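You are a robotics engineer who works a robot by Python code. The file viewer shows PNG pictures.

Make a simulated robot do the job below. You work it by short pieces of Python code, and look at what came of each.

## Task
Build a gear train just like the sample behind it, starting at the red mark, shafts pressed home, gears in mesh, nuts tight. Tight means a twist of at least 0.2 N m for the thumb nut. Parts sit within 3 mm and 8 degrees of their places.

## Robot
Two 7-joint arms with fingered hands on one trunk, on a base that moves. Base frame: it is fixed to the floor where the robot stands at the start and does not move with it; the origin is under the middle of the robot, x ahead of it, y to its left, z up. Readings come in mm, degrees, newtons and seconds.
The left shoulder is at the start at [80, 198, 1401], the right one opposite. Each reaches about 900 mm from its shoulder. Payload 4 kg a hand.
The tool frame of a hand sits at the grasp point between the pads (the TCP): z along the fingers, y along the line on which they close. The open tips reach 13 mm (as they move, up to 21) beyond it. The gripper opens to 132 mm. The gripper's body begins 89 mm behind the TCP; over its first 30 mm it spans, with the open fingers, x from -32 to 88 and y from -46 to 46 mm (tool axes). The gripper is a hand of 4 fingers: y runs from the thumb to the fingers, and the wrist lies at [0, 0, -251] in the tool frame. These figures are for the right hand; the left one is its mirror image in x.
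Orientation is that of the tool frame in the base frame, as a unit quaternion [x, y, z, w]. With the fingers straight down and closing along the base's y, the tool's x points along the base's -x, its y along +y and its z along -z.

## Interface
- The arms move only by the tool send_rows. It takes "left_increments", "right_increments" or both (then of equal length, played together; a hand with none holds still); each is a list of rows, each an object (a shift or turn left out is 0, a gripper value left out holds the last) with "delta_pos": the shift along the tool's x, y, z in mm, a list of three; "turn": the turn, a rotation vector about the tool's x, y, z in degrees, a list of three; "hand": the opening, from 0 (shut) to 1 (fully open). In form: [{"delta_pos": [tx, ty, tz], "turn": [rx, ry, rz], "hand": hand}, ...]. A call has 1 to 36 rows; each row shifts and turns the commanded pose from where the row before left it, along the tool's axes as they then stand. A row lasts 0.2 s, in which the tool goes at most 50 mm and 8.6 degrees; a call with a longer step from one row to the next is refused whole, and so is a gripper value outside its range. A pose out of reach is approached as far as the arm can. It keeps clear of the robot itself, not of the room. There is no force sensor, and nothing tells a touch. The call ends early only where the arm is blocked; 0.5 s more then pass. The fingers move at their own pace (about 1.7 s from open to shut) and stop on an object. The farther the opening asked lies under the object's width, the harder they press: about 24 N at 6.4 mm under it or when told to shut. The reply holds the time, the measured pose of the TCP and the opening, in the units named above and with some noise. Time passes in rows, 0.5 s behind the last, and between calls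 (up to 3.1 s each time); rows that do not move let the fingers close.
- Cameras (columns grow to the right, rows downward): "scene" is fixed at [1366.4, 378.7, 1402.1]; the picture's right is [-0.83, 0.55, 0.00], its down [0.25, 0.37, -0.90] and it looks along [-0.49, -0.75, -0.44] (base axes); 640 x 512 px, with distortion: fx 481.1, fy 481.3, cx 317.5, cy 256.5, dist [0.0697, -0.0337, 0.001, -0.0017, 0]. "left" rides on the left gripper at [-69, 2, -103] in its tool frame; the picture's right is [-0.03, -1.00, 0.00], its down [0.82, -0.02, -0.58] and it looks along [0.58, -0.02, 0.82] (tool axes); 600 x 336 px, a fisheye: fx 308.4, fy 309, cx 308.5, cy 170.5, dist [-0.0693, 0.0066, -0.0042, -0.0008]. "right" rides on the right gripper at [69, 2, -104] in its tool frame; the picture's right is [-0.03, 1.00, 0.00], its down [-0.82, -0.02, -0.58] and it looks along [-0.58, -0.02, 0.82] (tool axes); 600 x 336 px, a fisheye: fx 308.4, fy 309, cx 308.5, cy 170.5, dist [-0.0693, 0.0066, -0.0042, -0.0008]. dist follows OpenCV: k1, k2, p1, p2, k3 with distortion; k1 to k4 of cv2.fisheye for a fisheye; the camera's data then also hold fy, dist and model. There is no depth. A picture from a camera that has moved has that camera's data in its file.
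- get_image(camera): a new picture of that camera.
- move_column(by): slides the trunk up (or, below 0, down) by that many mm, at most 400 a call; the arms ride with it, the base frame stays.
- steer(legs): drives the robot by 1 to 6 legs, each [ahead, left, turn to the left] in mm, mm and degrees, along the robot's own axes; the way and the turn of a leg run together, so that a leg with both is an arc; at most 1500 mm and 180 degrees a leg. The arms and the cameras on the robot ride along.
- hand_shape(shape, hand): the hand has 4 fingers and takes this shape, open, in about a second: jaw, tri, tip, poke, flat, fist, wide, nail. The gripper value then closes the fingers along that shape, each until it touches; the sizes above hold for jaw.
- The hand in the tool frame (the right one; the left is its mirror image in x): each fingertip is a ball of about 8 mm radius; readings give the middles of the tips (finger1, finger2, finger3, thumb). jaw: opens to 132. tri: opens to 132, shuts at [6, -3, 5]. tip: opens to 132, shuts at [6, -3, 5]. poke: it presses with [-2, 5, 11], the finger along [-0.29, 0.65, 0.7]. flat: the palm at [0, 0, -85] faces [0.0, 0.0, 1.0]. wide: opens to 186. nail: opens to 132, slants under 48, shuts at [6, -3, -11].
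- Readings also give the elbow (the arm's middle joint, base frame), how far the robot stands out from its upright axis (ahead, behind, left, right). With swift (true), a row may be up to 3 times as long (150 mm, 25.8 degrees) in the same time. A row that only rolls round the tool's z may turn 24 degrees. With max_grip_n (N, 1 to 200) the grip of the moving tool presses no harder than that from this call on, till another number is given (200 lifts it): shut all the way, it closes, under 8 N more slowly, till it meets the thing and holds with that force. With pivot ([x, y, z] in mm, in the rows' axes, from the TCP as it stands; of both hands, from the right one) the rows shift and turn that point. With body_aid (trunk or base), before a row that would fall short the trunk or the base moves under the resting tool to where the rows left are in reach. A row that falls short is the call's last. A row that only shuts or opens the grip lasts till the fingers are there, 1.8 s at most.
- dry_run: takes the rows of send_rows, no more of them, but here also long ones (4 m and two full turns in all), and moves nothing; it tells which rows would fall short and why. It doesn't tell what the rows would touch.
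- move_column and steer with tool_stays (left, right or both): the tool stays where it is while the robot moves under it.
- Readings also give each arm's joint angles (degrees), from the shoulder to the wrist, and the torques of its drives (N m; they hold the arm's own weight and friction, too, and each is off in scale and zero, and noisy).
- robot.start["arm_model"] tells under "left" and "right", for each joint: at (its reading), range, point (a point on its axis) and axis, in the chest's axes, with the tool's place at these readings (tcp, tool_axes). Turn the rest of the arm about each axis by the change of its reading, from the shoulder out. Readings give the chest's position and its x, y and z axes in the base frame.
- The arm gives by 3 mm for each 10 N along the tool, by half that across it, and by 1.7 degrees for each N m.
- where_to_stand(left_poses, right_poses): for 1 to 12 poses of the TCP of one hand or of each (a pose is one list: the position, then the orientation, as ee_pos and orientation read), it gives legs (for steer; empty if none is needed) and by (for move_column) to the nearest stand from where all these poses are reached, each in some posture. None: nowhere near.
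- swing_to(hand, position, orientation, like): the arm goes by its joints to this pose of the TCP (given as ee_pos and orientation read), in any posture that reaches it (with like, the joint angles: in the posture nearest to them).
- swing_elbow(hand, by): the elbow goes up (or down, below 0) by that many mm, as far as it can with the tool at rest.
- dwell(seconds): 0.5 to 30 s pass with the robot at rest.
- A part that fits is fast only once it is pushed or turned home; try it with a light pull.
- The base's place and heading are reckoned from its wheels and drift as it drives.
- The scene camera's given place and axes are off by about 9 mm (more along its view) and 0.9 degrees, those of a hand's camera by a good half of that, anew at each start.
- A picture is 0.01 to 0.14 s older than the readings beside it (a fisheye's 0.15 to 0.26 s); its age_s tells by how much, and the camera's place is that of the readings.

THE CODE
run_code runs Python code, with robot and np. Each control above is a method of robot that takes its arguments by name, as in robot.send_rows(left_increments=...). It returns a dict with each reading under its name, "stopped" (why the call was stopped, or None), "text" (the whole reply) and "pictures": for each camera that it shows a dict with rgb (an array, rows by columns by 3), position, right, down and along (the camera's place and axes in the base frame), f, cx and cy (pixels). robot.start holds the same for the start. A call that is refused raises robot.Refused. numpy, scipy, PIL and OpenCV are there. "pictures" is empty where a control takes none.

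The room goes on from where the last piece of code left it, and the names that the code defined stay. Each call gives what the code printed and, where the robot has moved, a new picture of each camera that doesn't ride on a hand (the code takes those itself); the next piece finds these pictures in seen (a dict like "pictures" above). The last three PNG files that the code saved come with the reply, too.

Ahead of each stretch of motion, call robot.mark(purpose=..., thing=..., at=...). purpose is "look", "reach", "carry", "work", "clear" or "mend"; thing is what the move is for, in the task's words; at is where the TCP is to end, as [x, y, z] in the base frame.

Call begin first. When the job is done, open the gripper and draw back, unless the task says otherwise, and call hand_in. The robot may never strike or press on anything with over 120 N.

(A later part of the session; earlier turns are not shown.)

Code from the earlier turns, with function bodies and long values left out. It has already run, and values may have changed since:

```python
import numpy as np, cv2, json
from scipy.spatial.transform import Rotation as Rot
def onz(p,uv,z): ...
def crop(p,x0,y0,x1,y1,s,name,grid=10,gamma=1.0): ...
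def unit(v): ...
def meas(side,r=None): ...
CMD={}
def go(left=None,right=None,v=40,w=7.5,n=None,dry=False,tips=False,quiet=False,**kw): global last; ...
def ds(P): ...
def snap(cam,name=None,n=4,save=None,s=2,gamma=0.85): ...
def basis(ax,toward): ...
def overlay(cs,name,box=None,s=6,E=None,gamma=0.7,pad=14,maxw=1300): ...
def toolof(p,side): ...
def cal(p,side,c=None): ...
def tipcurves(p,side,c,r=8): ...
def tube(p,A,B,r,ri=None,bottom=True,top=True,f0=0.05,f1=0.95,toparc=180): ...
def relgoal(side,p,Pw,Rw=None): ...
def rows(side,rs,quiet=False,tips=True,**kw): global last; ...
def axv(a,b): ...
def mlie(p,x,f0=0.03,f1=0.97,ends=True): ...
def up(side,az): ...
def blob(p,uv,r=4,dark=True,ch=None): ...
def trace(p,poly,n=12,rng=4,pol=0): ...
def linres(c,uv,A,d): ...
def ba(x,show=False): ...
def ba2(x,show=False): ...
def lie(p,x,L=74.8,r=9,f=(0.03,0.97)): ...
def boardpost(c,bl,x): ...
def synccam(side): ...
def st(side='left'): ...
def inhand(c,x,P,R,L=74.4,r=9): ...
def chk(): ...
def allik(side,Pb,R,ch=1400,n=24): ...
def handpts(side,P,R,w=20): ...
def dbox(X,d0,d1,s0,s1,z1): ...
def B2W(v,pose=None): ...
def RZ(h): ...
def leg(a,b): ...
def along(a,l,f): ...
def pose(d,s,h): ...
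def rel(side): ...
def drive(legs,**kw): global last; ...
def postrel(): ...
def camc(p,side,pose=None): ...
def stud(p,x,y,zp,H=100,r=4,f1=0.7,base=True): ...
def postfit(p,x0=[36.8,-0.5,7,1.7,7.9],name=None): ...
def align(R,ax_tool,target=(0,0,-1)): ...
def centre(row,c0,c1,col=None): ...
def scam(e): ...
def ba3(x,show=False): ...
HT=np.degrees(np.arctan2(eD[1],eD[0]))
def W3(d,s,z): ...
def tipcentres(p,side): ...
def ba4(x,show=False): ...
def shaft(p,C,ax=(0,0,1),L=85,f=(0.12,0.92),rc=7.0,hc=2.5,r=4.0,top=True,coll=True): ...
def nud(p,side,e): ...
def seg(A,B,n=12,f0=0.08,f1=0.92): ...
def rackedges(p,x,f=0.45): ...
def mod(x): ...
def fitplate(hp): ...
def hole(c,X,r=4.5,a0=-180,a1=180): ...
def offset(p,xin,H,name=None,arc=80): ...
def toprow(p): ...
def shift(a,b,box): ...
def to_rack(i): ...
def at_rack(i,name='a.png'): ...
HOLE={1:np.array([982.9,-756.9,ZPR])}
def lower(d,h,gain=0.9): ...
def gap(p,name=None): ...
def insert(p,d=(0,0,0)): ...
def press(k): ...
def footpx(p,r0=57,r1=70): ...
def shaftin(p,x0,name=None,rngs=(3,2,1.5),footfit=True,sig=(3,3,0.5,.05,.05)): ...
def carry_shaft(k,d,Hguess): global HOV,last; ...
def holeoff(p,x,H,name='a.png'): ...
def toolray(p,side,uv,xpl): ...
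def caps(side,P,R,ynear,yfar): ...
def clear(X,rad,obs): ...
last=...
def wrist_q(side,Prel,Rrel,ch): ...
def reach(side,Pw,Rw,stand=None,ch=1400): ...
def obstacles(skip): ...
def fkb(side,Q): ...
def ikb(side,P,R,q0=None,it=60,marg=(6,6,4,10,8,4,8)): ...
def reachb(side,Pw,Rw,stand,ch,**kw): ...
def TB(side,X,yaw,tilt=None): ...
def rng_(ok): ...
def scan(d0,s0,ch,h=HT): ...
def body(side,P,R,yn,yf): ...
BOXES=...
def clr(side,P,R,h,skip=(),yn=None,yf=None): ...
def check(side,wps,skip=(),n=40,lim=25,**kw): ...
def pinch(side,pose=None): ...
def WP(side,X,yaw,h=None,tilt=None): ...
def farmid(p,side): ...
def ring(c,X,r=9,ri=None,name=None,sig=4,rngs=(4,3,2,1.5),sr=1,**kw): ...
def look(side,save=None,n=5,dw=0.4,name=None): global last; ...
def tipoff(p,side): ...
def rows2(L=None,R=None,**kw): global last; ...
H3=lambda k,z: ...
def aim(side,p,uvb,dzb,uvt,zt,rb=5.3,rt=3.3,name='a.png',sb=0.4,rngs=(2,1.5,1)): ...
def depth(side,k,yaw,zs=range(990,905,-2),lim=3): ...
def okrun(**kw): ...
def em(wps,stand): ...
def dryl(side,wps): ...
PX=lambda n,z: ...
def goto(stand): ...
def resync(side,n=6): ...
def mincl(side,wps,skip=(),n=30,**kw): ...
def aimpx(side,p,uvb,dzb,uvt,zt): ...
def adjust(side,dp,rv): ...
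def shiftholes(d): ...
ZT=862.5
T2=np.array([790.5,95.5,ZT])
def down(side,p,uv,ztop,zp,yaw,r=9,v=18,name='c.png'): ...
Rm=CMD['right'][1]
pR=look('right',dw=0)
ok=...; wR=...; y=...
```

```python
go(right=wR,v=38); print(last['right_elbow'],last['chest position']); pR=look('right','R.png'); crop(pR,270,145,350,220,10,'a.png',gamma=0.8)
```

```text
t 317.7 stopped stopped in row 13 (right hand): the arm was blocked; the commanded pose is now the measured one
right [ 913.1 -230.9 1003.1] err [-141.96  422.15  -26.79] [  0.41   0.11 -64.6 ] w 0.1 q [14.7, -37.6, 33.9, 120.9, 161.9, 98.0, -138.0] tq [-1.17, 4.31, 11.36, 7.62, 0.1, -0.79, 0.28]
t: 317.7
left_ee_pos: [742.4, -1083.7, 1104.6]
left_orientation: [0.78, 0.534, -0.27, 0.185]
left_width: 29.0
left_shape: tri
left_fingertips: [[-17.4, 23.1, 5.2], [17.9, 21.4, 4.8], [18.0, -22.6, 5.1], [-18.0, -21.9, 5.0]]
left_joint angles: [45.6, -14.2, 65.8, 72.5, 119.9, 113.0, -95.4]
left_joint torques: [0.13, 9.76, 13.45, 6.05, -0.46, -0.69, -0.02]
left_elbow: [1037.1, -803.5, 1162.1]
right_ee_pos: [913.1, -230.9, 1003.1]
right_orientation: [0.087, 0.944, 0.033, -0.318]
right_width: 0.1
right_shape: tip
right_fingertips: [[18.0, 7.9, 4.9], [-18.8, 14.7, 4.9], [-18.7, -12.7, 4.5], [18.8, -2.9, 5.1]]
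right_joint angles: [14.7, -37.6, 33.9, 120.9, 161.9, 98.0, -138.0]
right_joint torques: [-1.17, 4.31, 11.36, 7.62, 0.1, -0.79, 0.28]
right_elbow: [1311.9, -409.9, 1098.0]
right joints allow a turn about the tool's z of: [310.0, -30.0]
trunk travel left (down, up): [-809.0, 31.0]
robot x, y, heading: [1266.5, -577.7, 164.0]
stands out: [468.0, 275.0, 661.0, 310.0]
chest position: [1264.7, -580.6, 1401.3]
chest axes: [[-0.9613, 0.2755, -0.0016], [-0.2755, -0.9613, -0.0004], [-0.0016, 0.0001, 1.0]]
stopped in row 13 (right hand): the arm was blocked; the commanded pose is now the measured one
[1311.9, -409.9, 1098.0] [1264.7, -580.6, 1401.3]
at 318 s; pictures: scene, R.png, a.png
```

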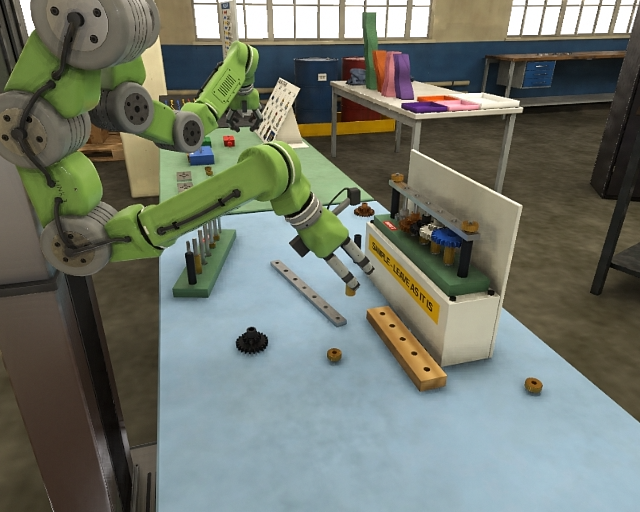

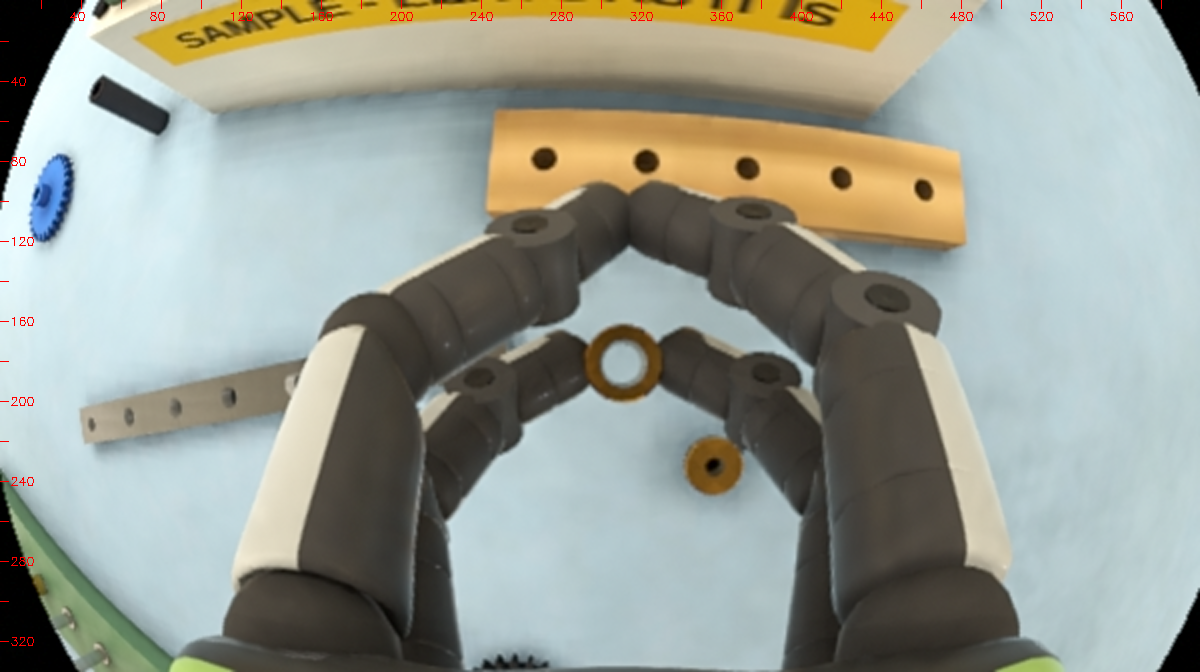

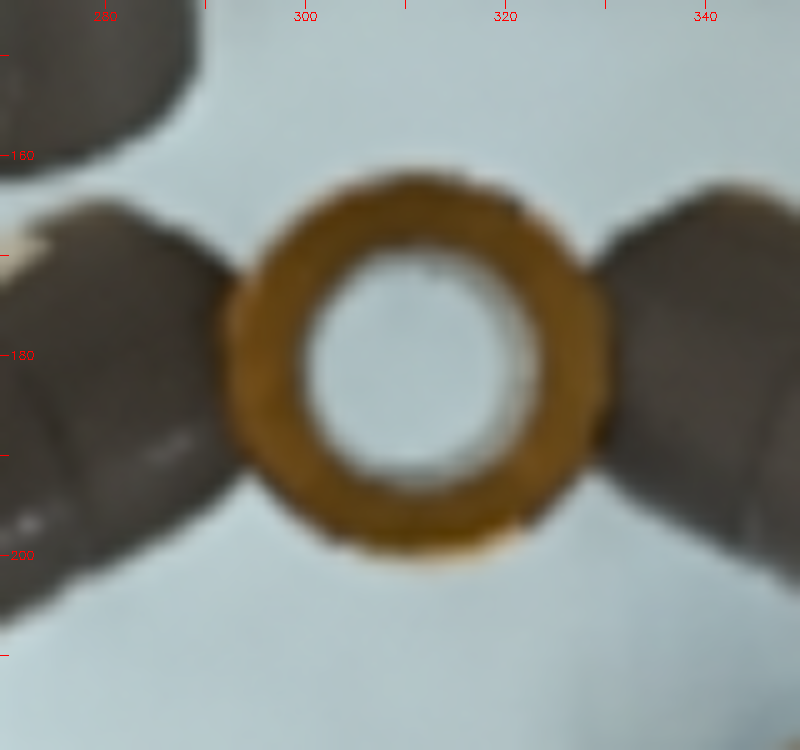

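```python
def rel_(X):
    x,y,h=last['robot x, y, heading']; return (RZ(-h)@(np.array(X)-[x,y,0])).round(0)
Rm=CMD['right'][1]; print(ds(pinch('right')),pinch('right'),np.degrees(np.arctan2(Rm[1,2],Rm[0,2]))-HT,rel_(last['right_elbow']))
wA=[WP('right',W3(378,640,985),2),WP('right',W3(375,540,990),8),WP('right',W3(330,430,1005),28)]
wB=[WP('right',W3(230,375,1018),50),WP('right',H3(4,1015),68)]
check('right',wA+wB,yn=6,yf=15); ok=okrun(right=wA+wB+[WP('right',H3(4,915),68)],v=28); print(ok or okrun.why)
if ok:
    robot.mark(purpose='carry',thing='spacer',at=TB('right',H3(4,920),HT+68)[0].tolist())
    go(right=wA+wB,v=28,w=6); print(rel_(last['right_elbow']),last['chest position']); pR=look('right','R.png'); crop(pR,270,145,350,220,10,'a.png',gamma=0.8)
```

```text
[343.43 724.4 ] [ 924.04 -233.12  988.22] 4.875426512021988 [   3. -174. 1098.]
right clear {}
True
t 323.0 stopped None
right [1055.  -654.2 1031.7] err [ 0.25 -1.39  1.81] [-0.08  0.12 -0.12] w 0.1 q [-75.9, -41.6, 36.8, 125.9, 143.8, 101.2, -114.4] tq [-0.49, 3.18, 11.16, 7.87, -0.03, -1.04, 0.21]
[  56. -280. 1105.] [1265.0, -581.6, 1399.5]
at 324 s; pictures: scene, R.png, a.png
```

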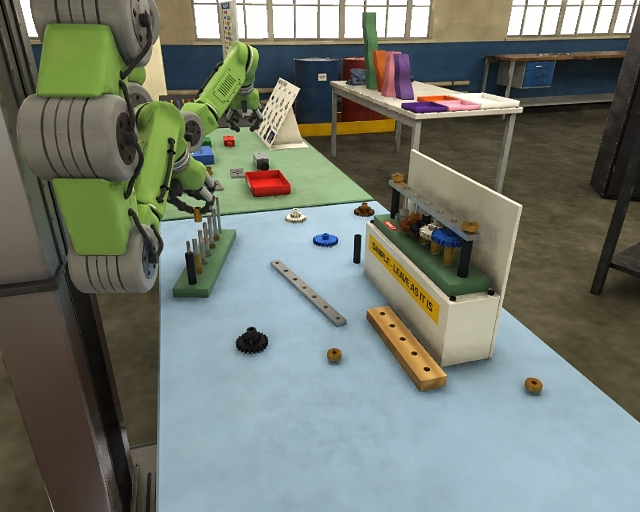

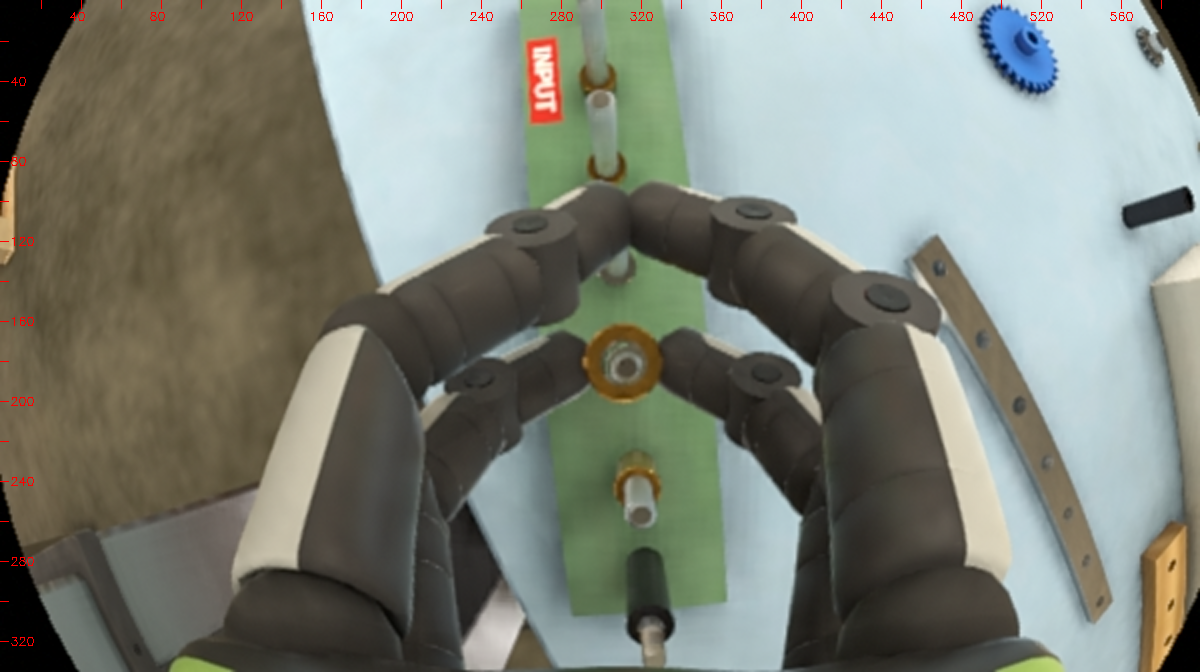

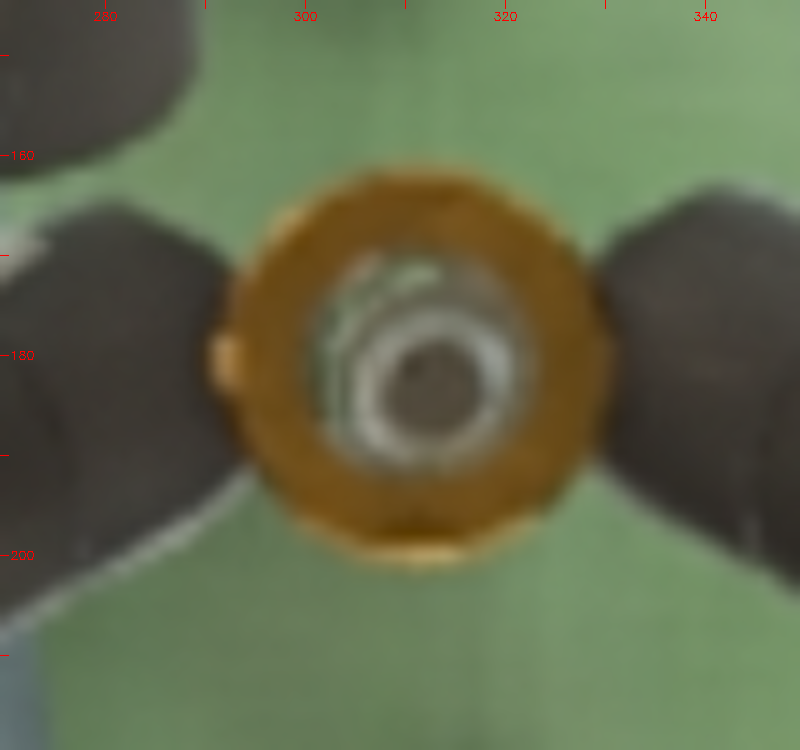

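```python
d=aimpx('right',pR,(310.0,180.6),25,(312.7,183.2),970)
rows('right',[([*(d*0.65),-6],None),([*(d*0.3),-7],None),([0,0,-4],None)],tips=False)
pR=look('right'); crop(pR,270,145,350,220,10,'a.png',gamma=0.8)
```

```text
shift [-0.18  2.12]
t 325.0 stopped None
right [1054.2 -650.3 1013.2] err [-0.38  0.5   0.31] [-0.03  0.02 -0.1 ] w 0.1 q [-75.5, -41.8, 33.9, 125.6, 146.1, 96.6, -112.4] tq [-0.96, 2.29, 10.82, 8.07, -0.09, -1.07, 0.29]
at 326 s; pictures: scene, a.png
```

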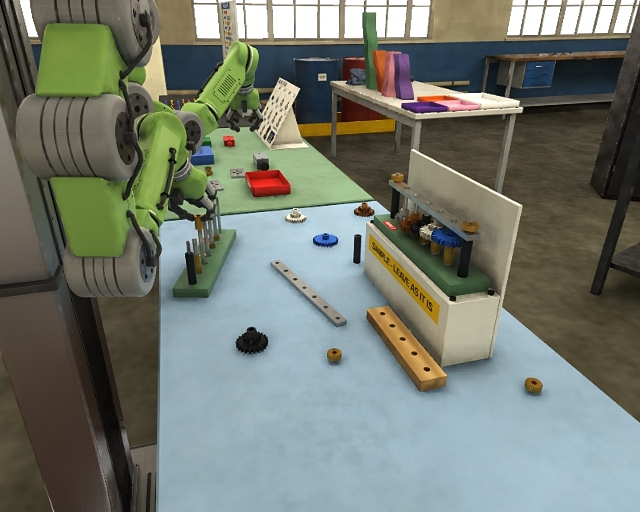

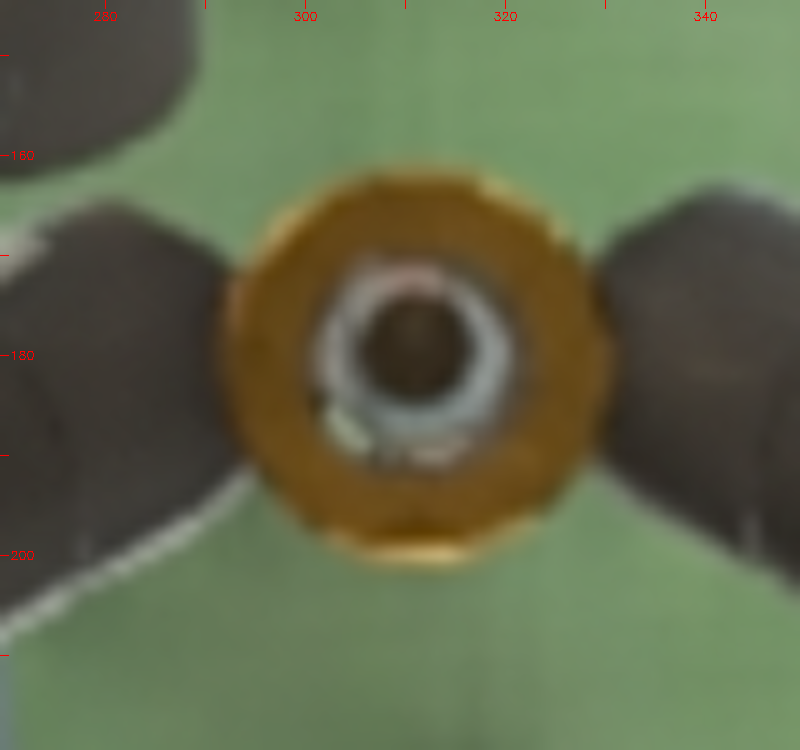

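```python
d=aimpx('right',pR,(310.6,180.7),25,(311,179.3),970)
rows('right',[([*(d*0.8),-3],None)]+[([0,0,-z],None) for z in (4,6,8,12,15,15,10,5)],tips=False)
pR=look('right','R.png',dw=0); print(pinch('right'),HOLE[4],rel_(last['right_elbow']))
```

```text
shift [-0.65 -0.48]
t 327.8 stopped None
right [1052.9 -650.6  934.8] err [-1.16  0.58 -0.09] [-0.05 -0.11  0.05] w 0.0 q [-75.3, -39.6, 24.1, 118.9, 153.1, 78.3, -104.3] tq [-0.18, 2.59, 9.86, 7.74, -0.28, -1.11, 0.21]
[1061.14 -642.57  920.  ] [1061.83 -644.19  879.  ] [  51. -307. 1098.]
at 328 s; pictures: scene, R.png
```

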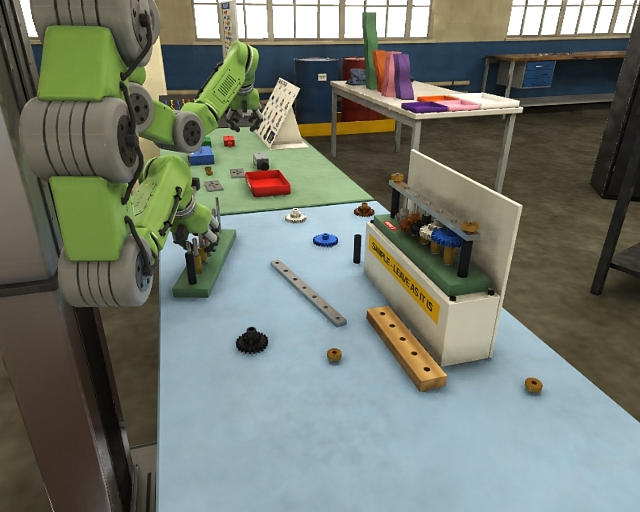

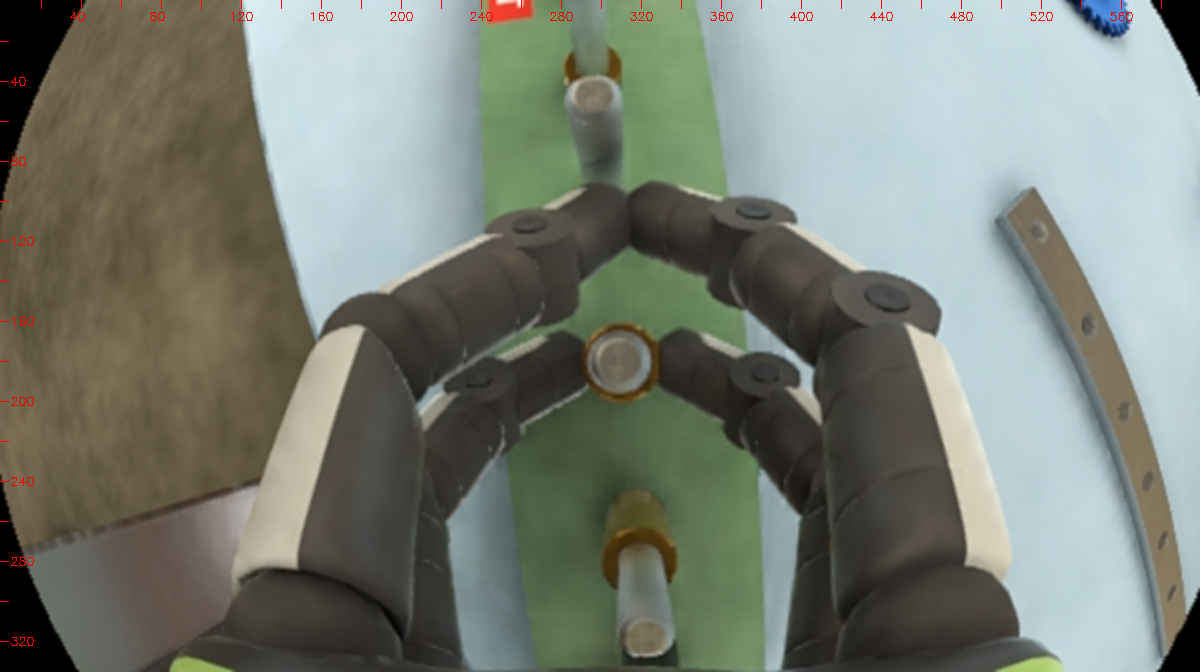

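```python
robot.mark(purpose='clear',thing='spacer',at=(CMD['right'][0]+[0,0,75]).tolist())
rows('right',[(None,0.2),([0,0,12],None),([0,0,25],None),([0,0,25],None),([0,0,15],None)],quiet=True)
pR=look('right','R.png',dw=0)
pS=snap('scene',n=20); crop(pS,370,160,500,310,8,'S.png',gamma=0.75)
P,R=meas('left'); print(P-CMD['left'][0],np.degrees(Rot.from_matrix(R@CMD['left'][1].T).as_rotvec()))
MID=W3(657,410,ZT)
wR=[WP('right',W3(230,378,1015),50,0.22),WP('right',W3(330,435,1010),27),WP('right',W3(375,545,1005),6),WP('right',W3(378,680,1000),-12)]
wL=[WP('left',W3(340,-60,1085),68),WP('left',W3(450,100,1060),38),WP('left',W3(580,310,990),6),WP('left',MID+[0,0,70],-5)]
check('right',wR); check('left',wL+[WP('left',MID+[0,0,15],-5)])
print(okrun(left=wL+[WP('left',MID+[0,0,15],-5)],right=wR,v=34) or okrun.why)
```

```text
[ 1.42  0.03 -0.87] [ 0.07  0.02 -0.19]
right clear {4: (23.7, 1)}
left clear {'box': (21.2, 38), 'board': (20.6, 36), 'table': (7.0, 39)}
True
at 330 s; pictures: scene, R.png, S.png
```

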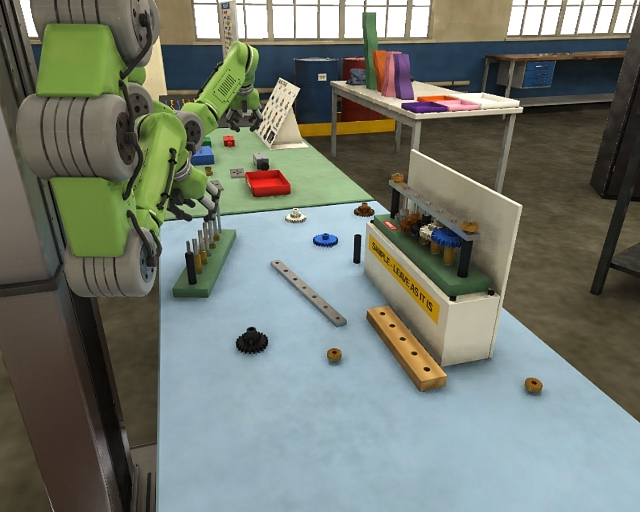

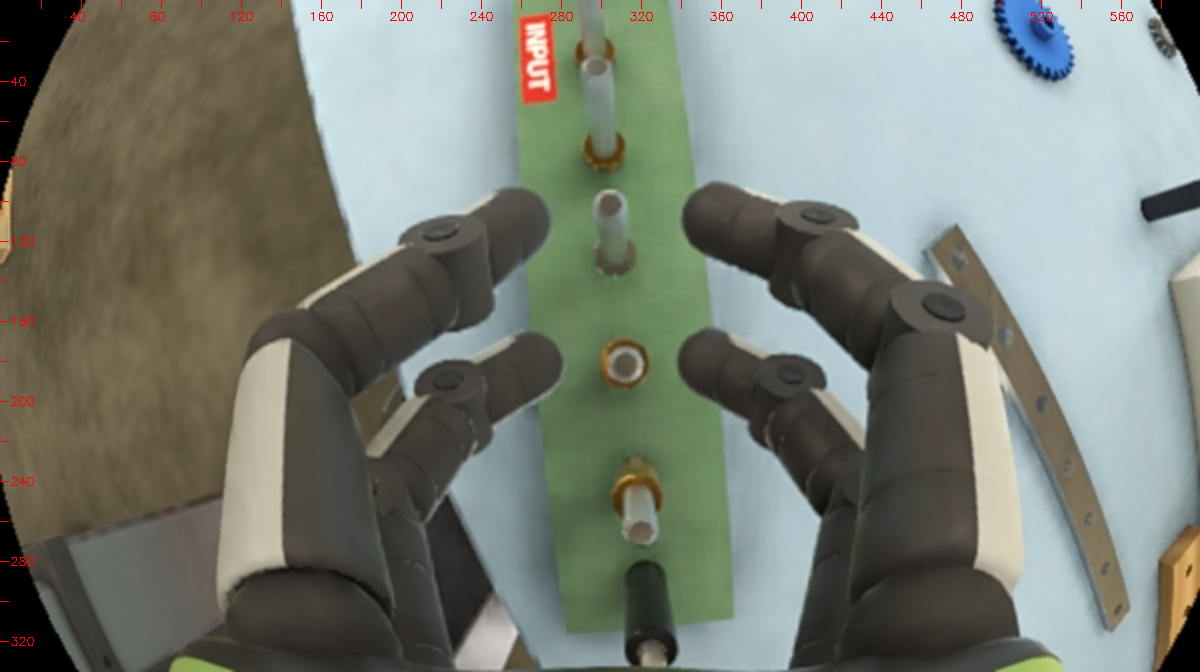

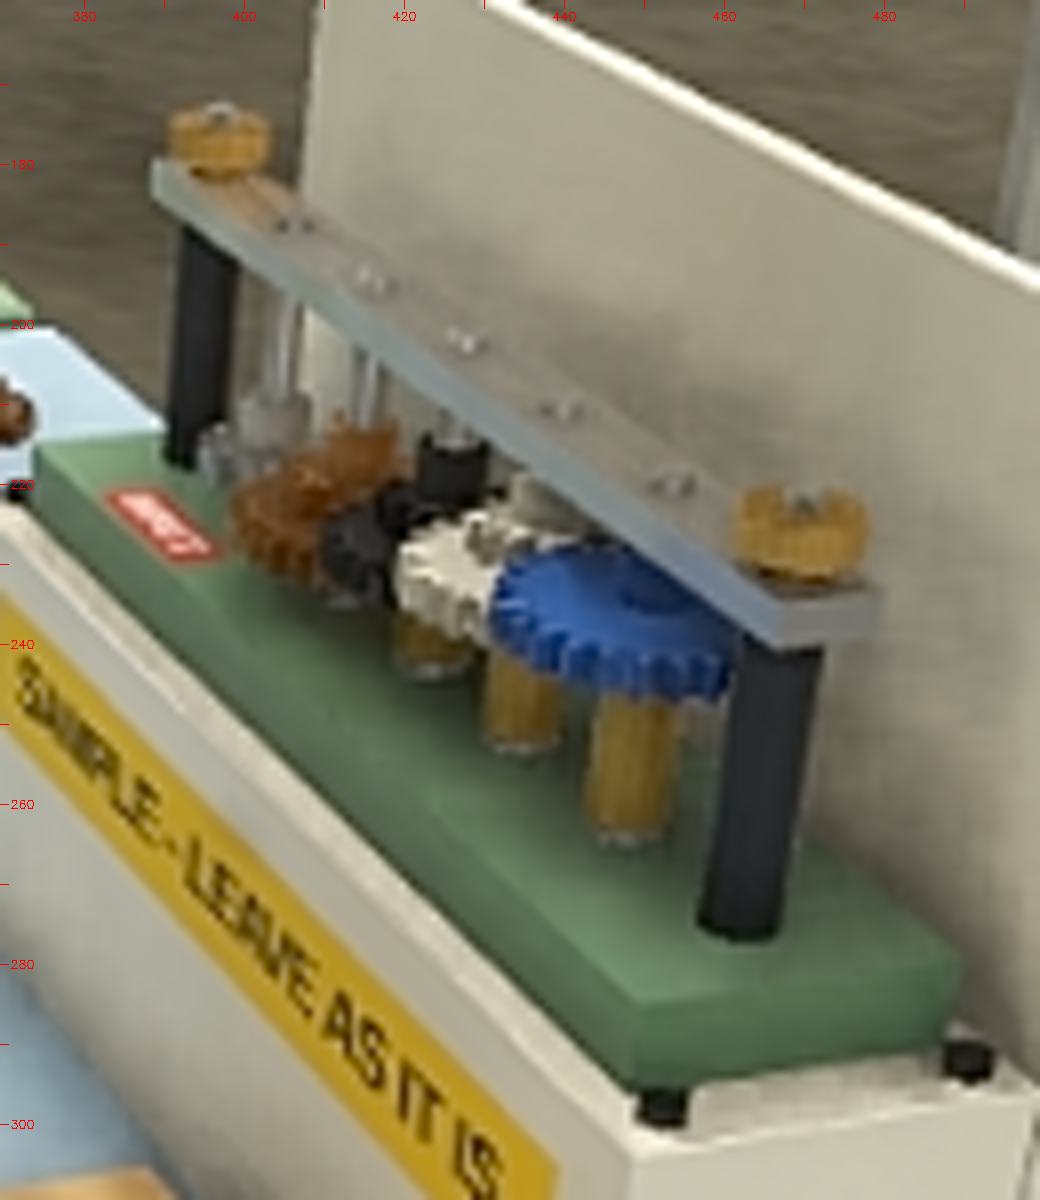

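```python
adjust('left',[1.2,0.5,-0.7],[0.0,-0.03,-0.17])
robot.mark(purpose='reach',thing='spacer',at=wL[-1][0].tolist())
go(left=wL,right=wR,v=36); print(rel_(last['right_elbow']),rel_(last['left_elbow'])); pL=look('left','L.png')
```

```text
t 335.2 stopped None
left [ 528.4 -441.6  949.1] err [2.46 2.82 1.53] [-0.29  0.03  0.18] w 29.0 q [-12.6, 22.7, 28.4, 42.0, 156.5, 64.8, -98.3] tq [-0.05, 15.82, 14.25, 6.58, -0.2, -0.65, -0.03]
right [ 868.7 -260.  1014.8] err [-0.12  0.74 -0.09] [-0.18  0.01  0.02] w 28.3 q [-7.5, -32.8, 37.8, 115.0, 136.8, 101.7, -104.5] tq [-0.95, 5.39, 12.68, 7.57, -0.19, -0.85, 0.27]
[  34. -203. 1095.] [ 289.  151. 1166.]
at 336 s; pictures: scene, L.png
```

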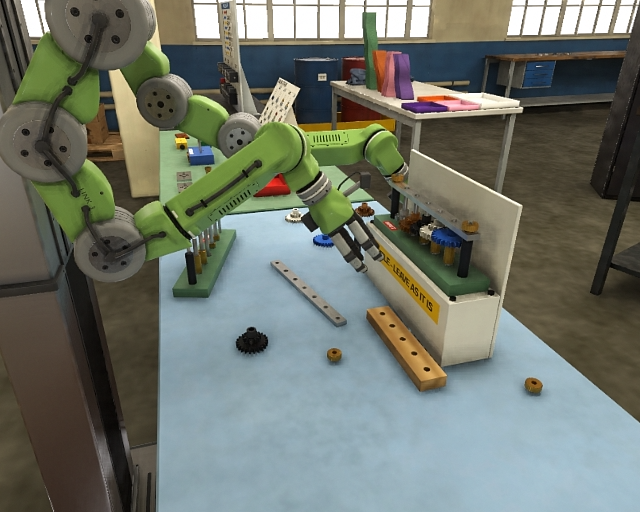

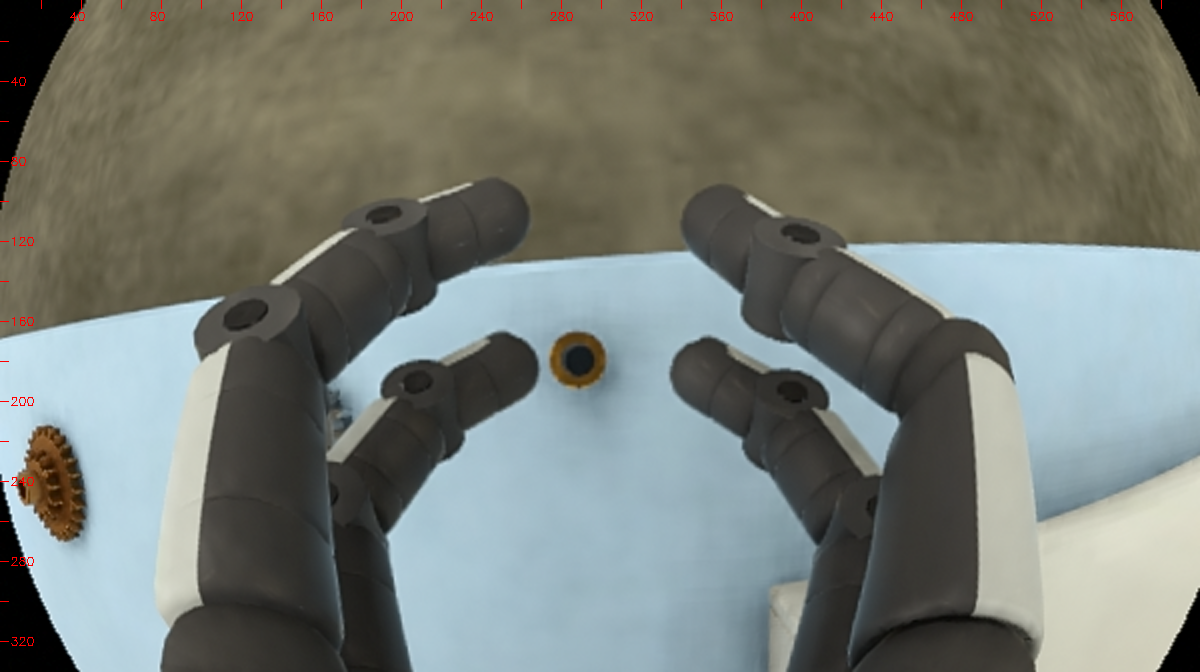

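```python
c=camc(pL,'left'); X=onz(c,(288.5,179.5),ZT+21); print(ds(X),'brown',ds(onz(c,(30,241),ZT+10)),'box corner',ds(onz(c,(385,294),985)))
ok=okrun(left=[WP('left',np.r_[X[:2],ZT+33],-5),WP('left',np.r_[X[:2],ZT+12.5],-5)],v=18); print(ok or okrun.why)
if ok: pL,off=down('left',pL,(288.5,179.5),ZT+20,ZT+12.5,-5)
```

```text
[661.06 402.18] brown [614.22 128.68] box corner [623.39 432.1 ]
True
fit [ 529.43 -454.91    8.42] sd [0.11 0.11 0.08] rms 0.20
t 337.2 stopped None
left [ 521.8 -448.7  889.8] err [ 2.14  2.15 -0.27] [-0.35 -0.07  0.07] w 29.0 q [-11.6, 28.9, 18.3, 35.3, 160.2, 52.0, -94.3] tq [0.44, 15.71, 14.36, 6.84, -0.12, -0.58, -0.05]
fit [ 529.79 -454.48    8.38] sd [0.09 0.08 0.07] rms 0.33
off [0.36 0.43] fwd -0.18 lat -0.53 tipoff [ 0.11 -0.12 -0.08]
at 338 s; pictures: scene, c.png
```

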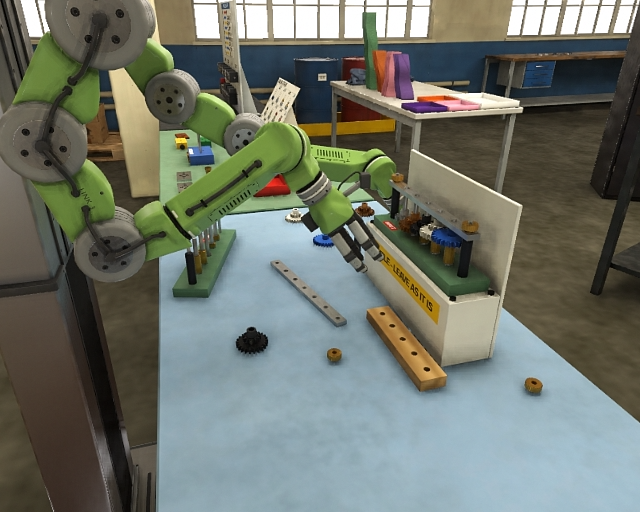

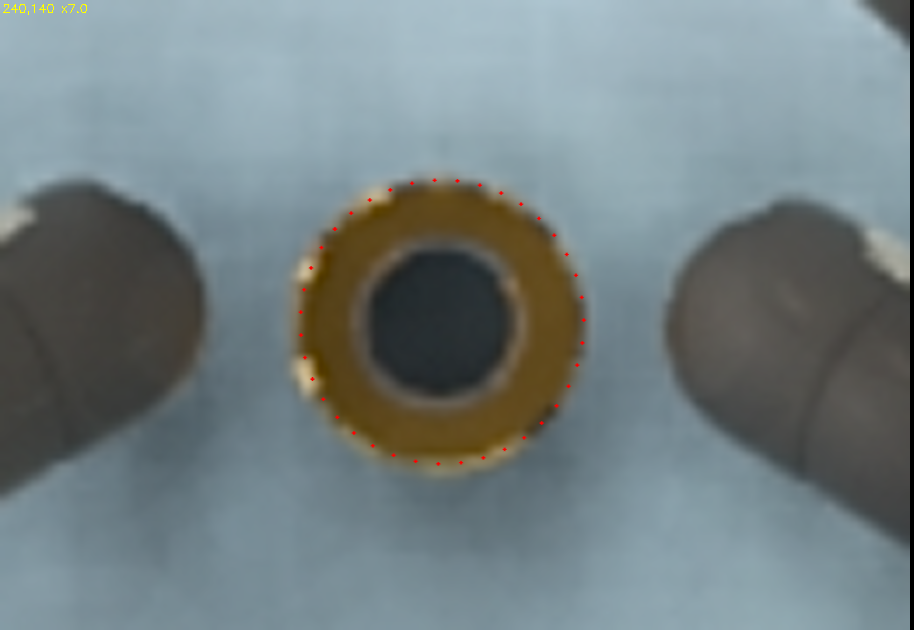

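```python
rows('left',[(None,0.0),(None,None),(None,None)],max_grip_n=5)
robot.mark(purpose='carry',thing='spacer',at=TB('left',H3(3,915),HT+68)[0].tolist())
rows('left',[([0,0,z],None) for z in (3,6,8,10)],quiet=True)
pL=look('left',dw=0); crop(pL,240,140,370,230,7,'b.png',gamma=0.7); pB=pL
P2=pose(-245,520,HT)
tg=em([WP('left',H3(3,1012),68),WP('left',H3(3,915),68)],P2)
wL=[WP('left',W3(630,380,950),0),WP('left',W3(480,320,1010),22),tg[0]]
check('left',wL,yn=6,yf=15); print(ds(tg[0][0]),okrun(left=wL+[tg[1]],v=34) or okrun.why)
```

```text
t 340.0 stopped None
left [ 520.5 -448.2  890.7] err [0.84 2.65 0.63] [-0.29  0.03  0.18] w 2.0 q [-11.6, 29.2, 18.1, 35.1, 160.3, 51.7, -94.2] tq [0.14, 16.74, 14.19, 6.42, -0.15, -0.75, 0.01]
  tips tri [[-17.2, 7.0, 6.3], [18.4, 13.1, 4.7], [18.0, -16.1, 4.9], [-17.2, -4.9, 5.0]]
left clear {}
[279.76 284.13] True
at 341 s; pictures: scene, b.png
```

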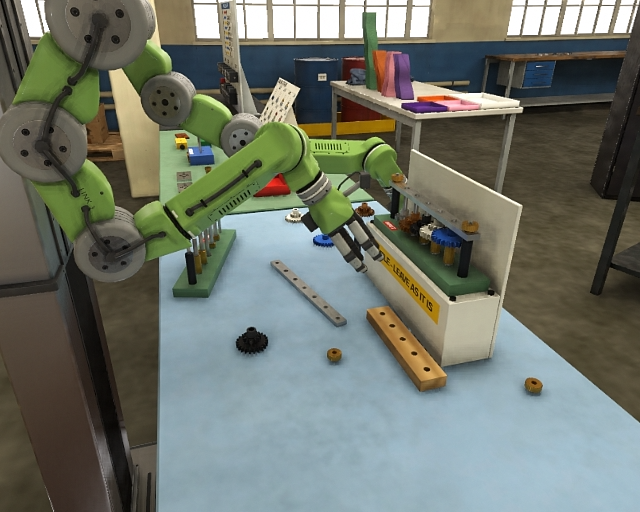

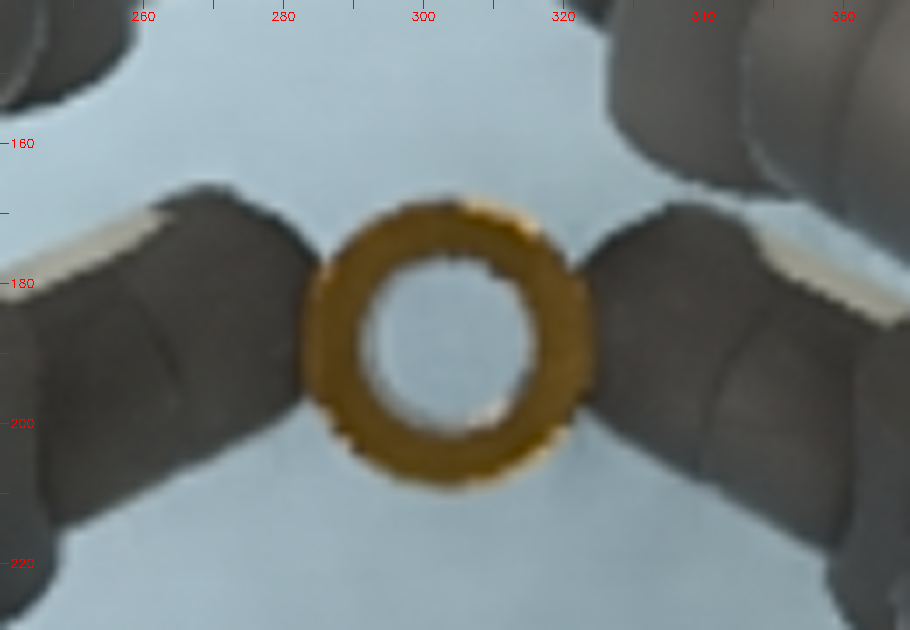

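```python
go(left=wL,v=34); pL=look('left',dw=0); crop(pL,240,140,370,230,7,'b.png',gamma=0.7); print(shift(pB,pL,(288,170,320,208)),rel_(last['left_elbow']),last['left_fingertips'])
```

```text
t 344.8 stopped None
left [ 864.7 -672.5 1029.4] err [1.31 1.32 2.33] [ 0.16 -0.02 -0.2 ] w 2.0 q [-32.5, -50.7, 72.1, 89.7, 79.1, 147.5, -65.2] tq [0.13, 2.69, 11.14, 5.7, -0.88, -0.61, -0.05]
[ 0.01 -0.01] [  48.  219. 1149.] [[-17.2, 7.0, 6.3], [18.4, 13.1, 4.7], [18.2, -15.1, 4.1], [-17.2, -4.9, 5.0]]
at 345 s; pictures: scene, b.png
```

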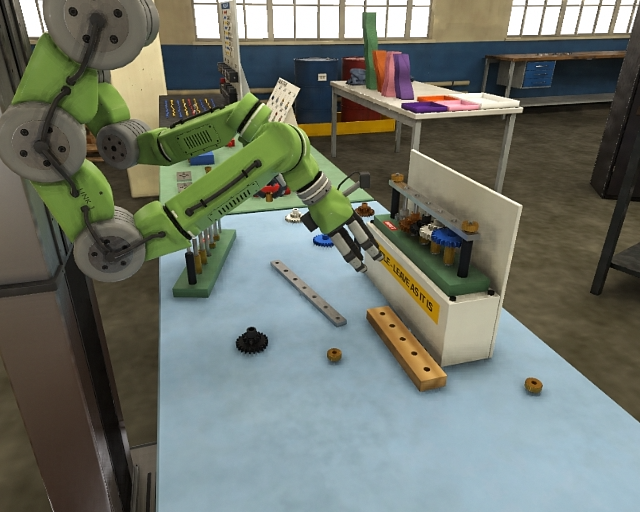

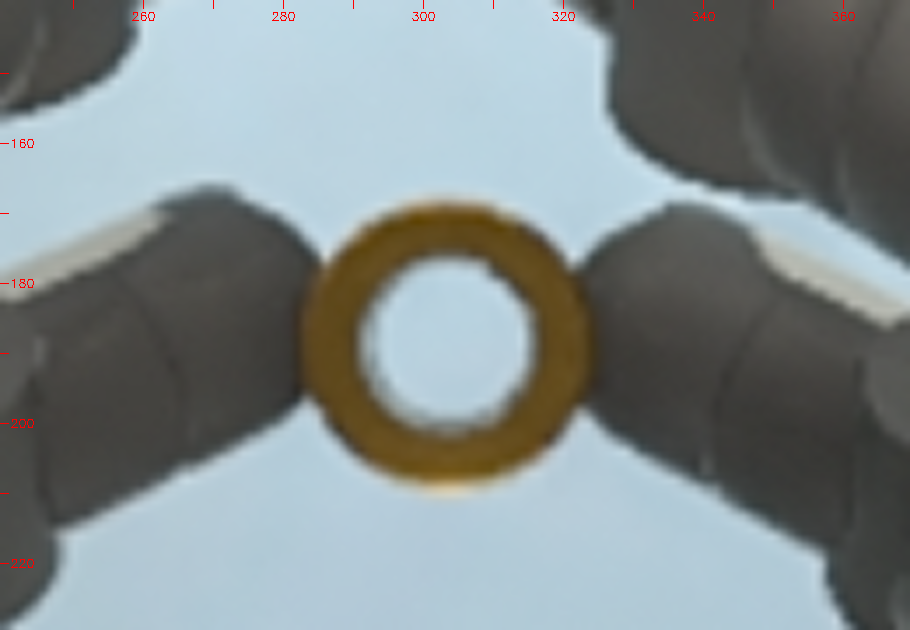

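```python
goto(P2)
pL=look('left','L.png'); crop(pL,265,150,345,225,10,'a.png',gamma=0.8); print(meas('left')[0]-CMD['left'][0],pinch('left'),HOLE[3])
```

```text
stopped None pose 1430.8 -591.4 163.9 ds [-242.69  520.36] t 346.4
[3.78 0.42 0.63] [1034.26 -678.67 1012.  ] [1036.43 -679.89  879.  ]
at 347 s; pictures: scene, L.png, a.png
```

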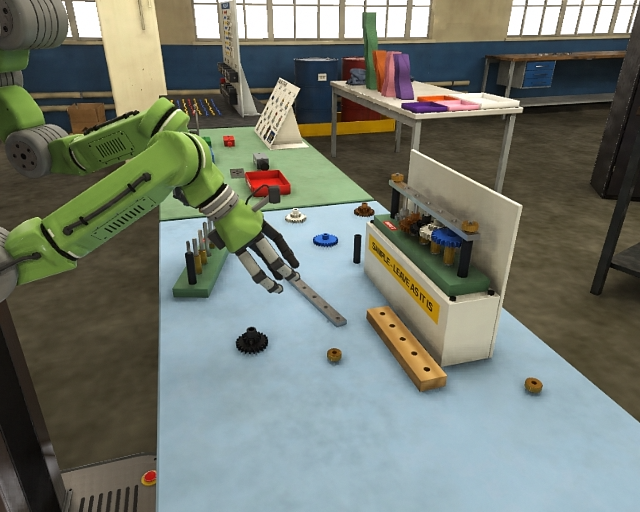

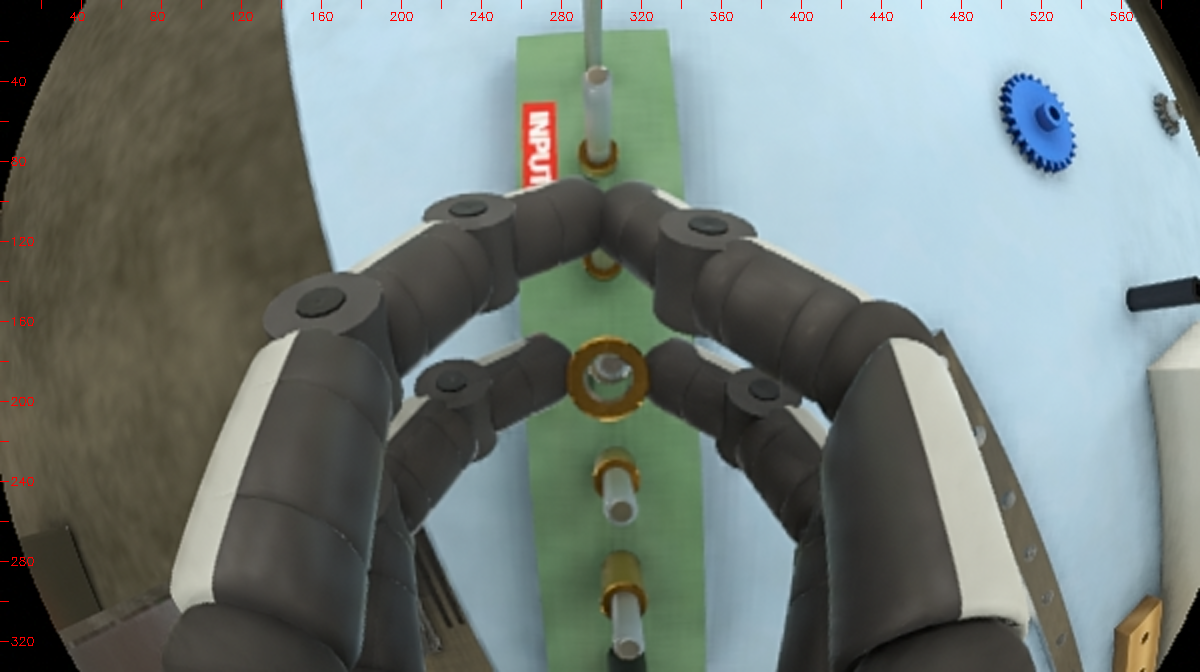

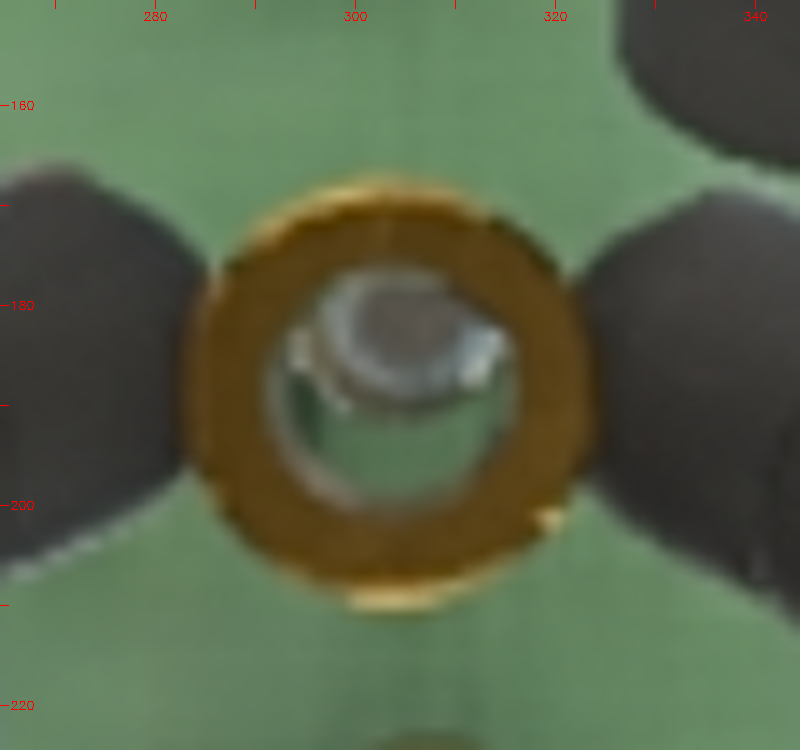

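```python
d=aimpx('left',pL,(304.3,187.7),15,(305,181.9),970)
rows('left',[([*(d*0.6),-7],None),([*(d*0.35),-10],None),([0,0,-5],None)],tips=False)
pL=look('left'); crop(pL,265,150,345,225,10,'a.png',gamma=0.8)
```

```text
shift [-2.3  -2.26]
t 348.1 stopped None
left [1029.9 -688.  1004.9] err [ 4.57  0.97 -0.17] [ 0.24 -0.1   0.01] w 2.0 q [-31.8, -47.8, 66.1, 90.5, 83.0, 143.3, -60.9] tq [-0.02, 2.99, 10.94, 6.17, -0.74, -0.68, -0.04]
at 349 s; pictures: scene, a.png
```

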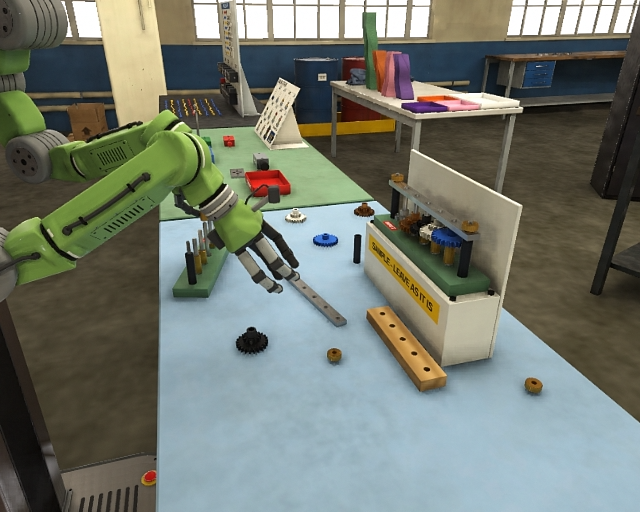

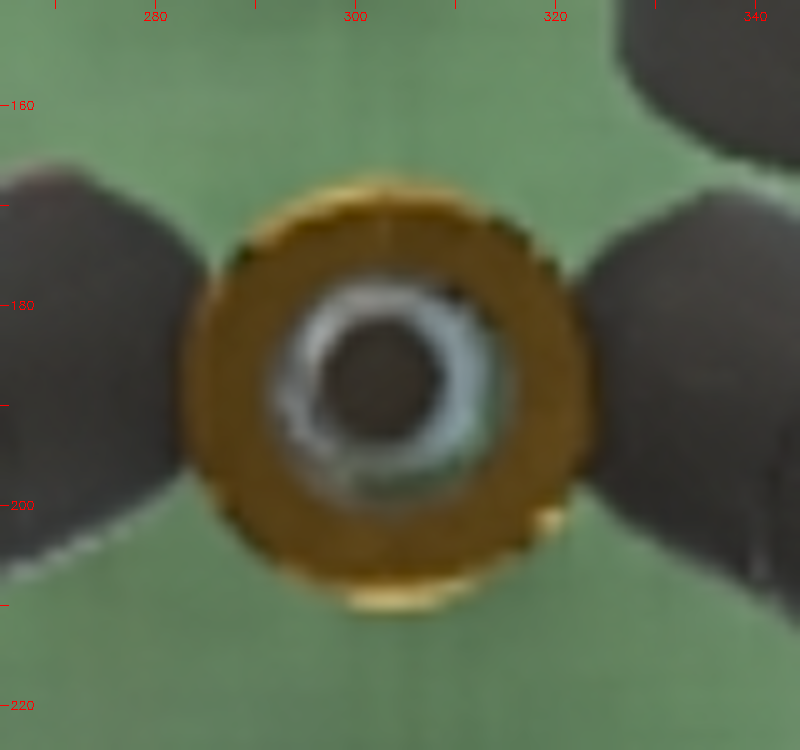

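```python
d=aimpx('left',pL,(304.1,187.9),15,(302.5,187.5),970)
rows('left',[([*(d*0.85),-3],None)]+[([0,0,-z],None) for z in (4,6,8,12,14,12,8,5)],tips=False)
pL=look('left','L.png',dw=0); print(pinch('left'),HOLE[3])
```

```text
shift [ 0.53 -0.62]
t 350.8 stopped None
left [1030.7 -687.8  933.2] err [4.92 1.7  0.13] [ 0.24 -0.1   0.01] w 1.7 q [-32.0, -40.8, 50.9, 90.1, 93.5, 130.9, -46.1] tq [0.78, 2.36, 9.68, 5.94, -0.63, -0.46, -0.09]
[1032.52 -681.34  918.  ] [1036.43 -679.89  879.  ]
at 351 s; pictures: scene, L.png
```

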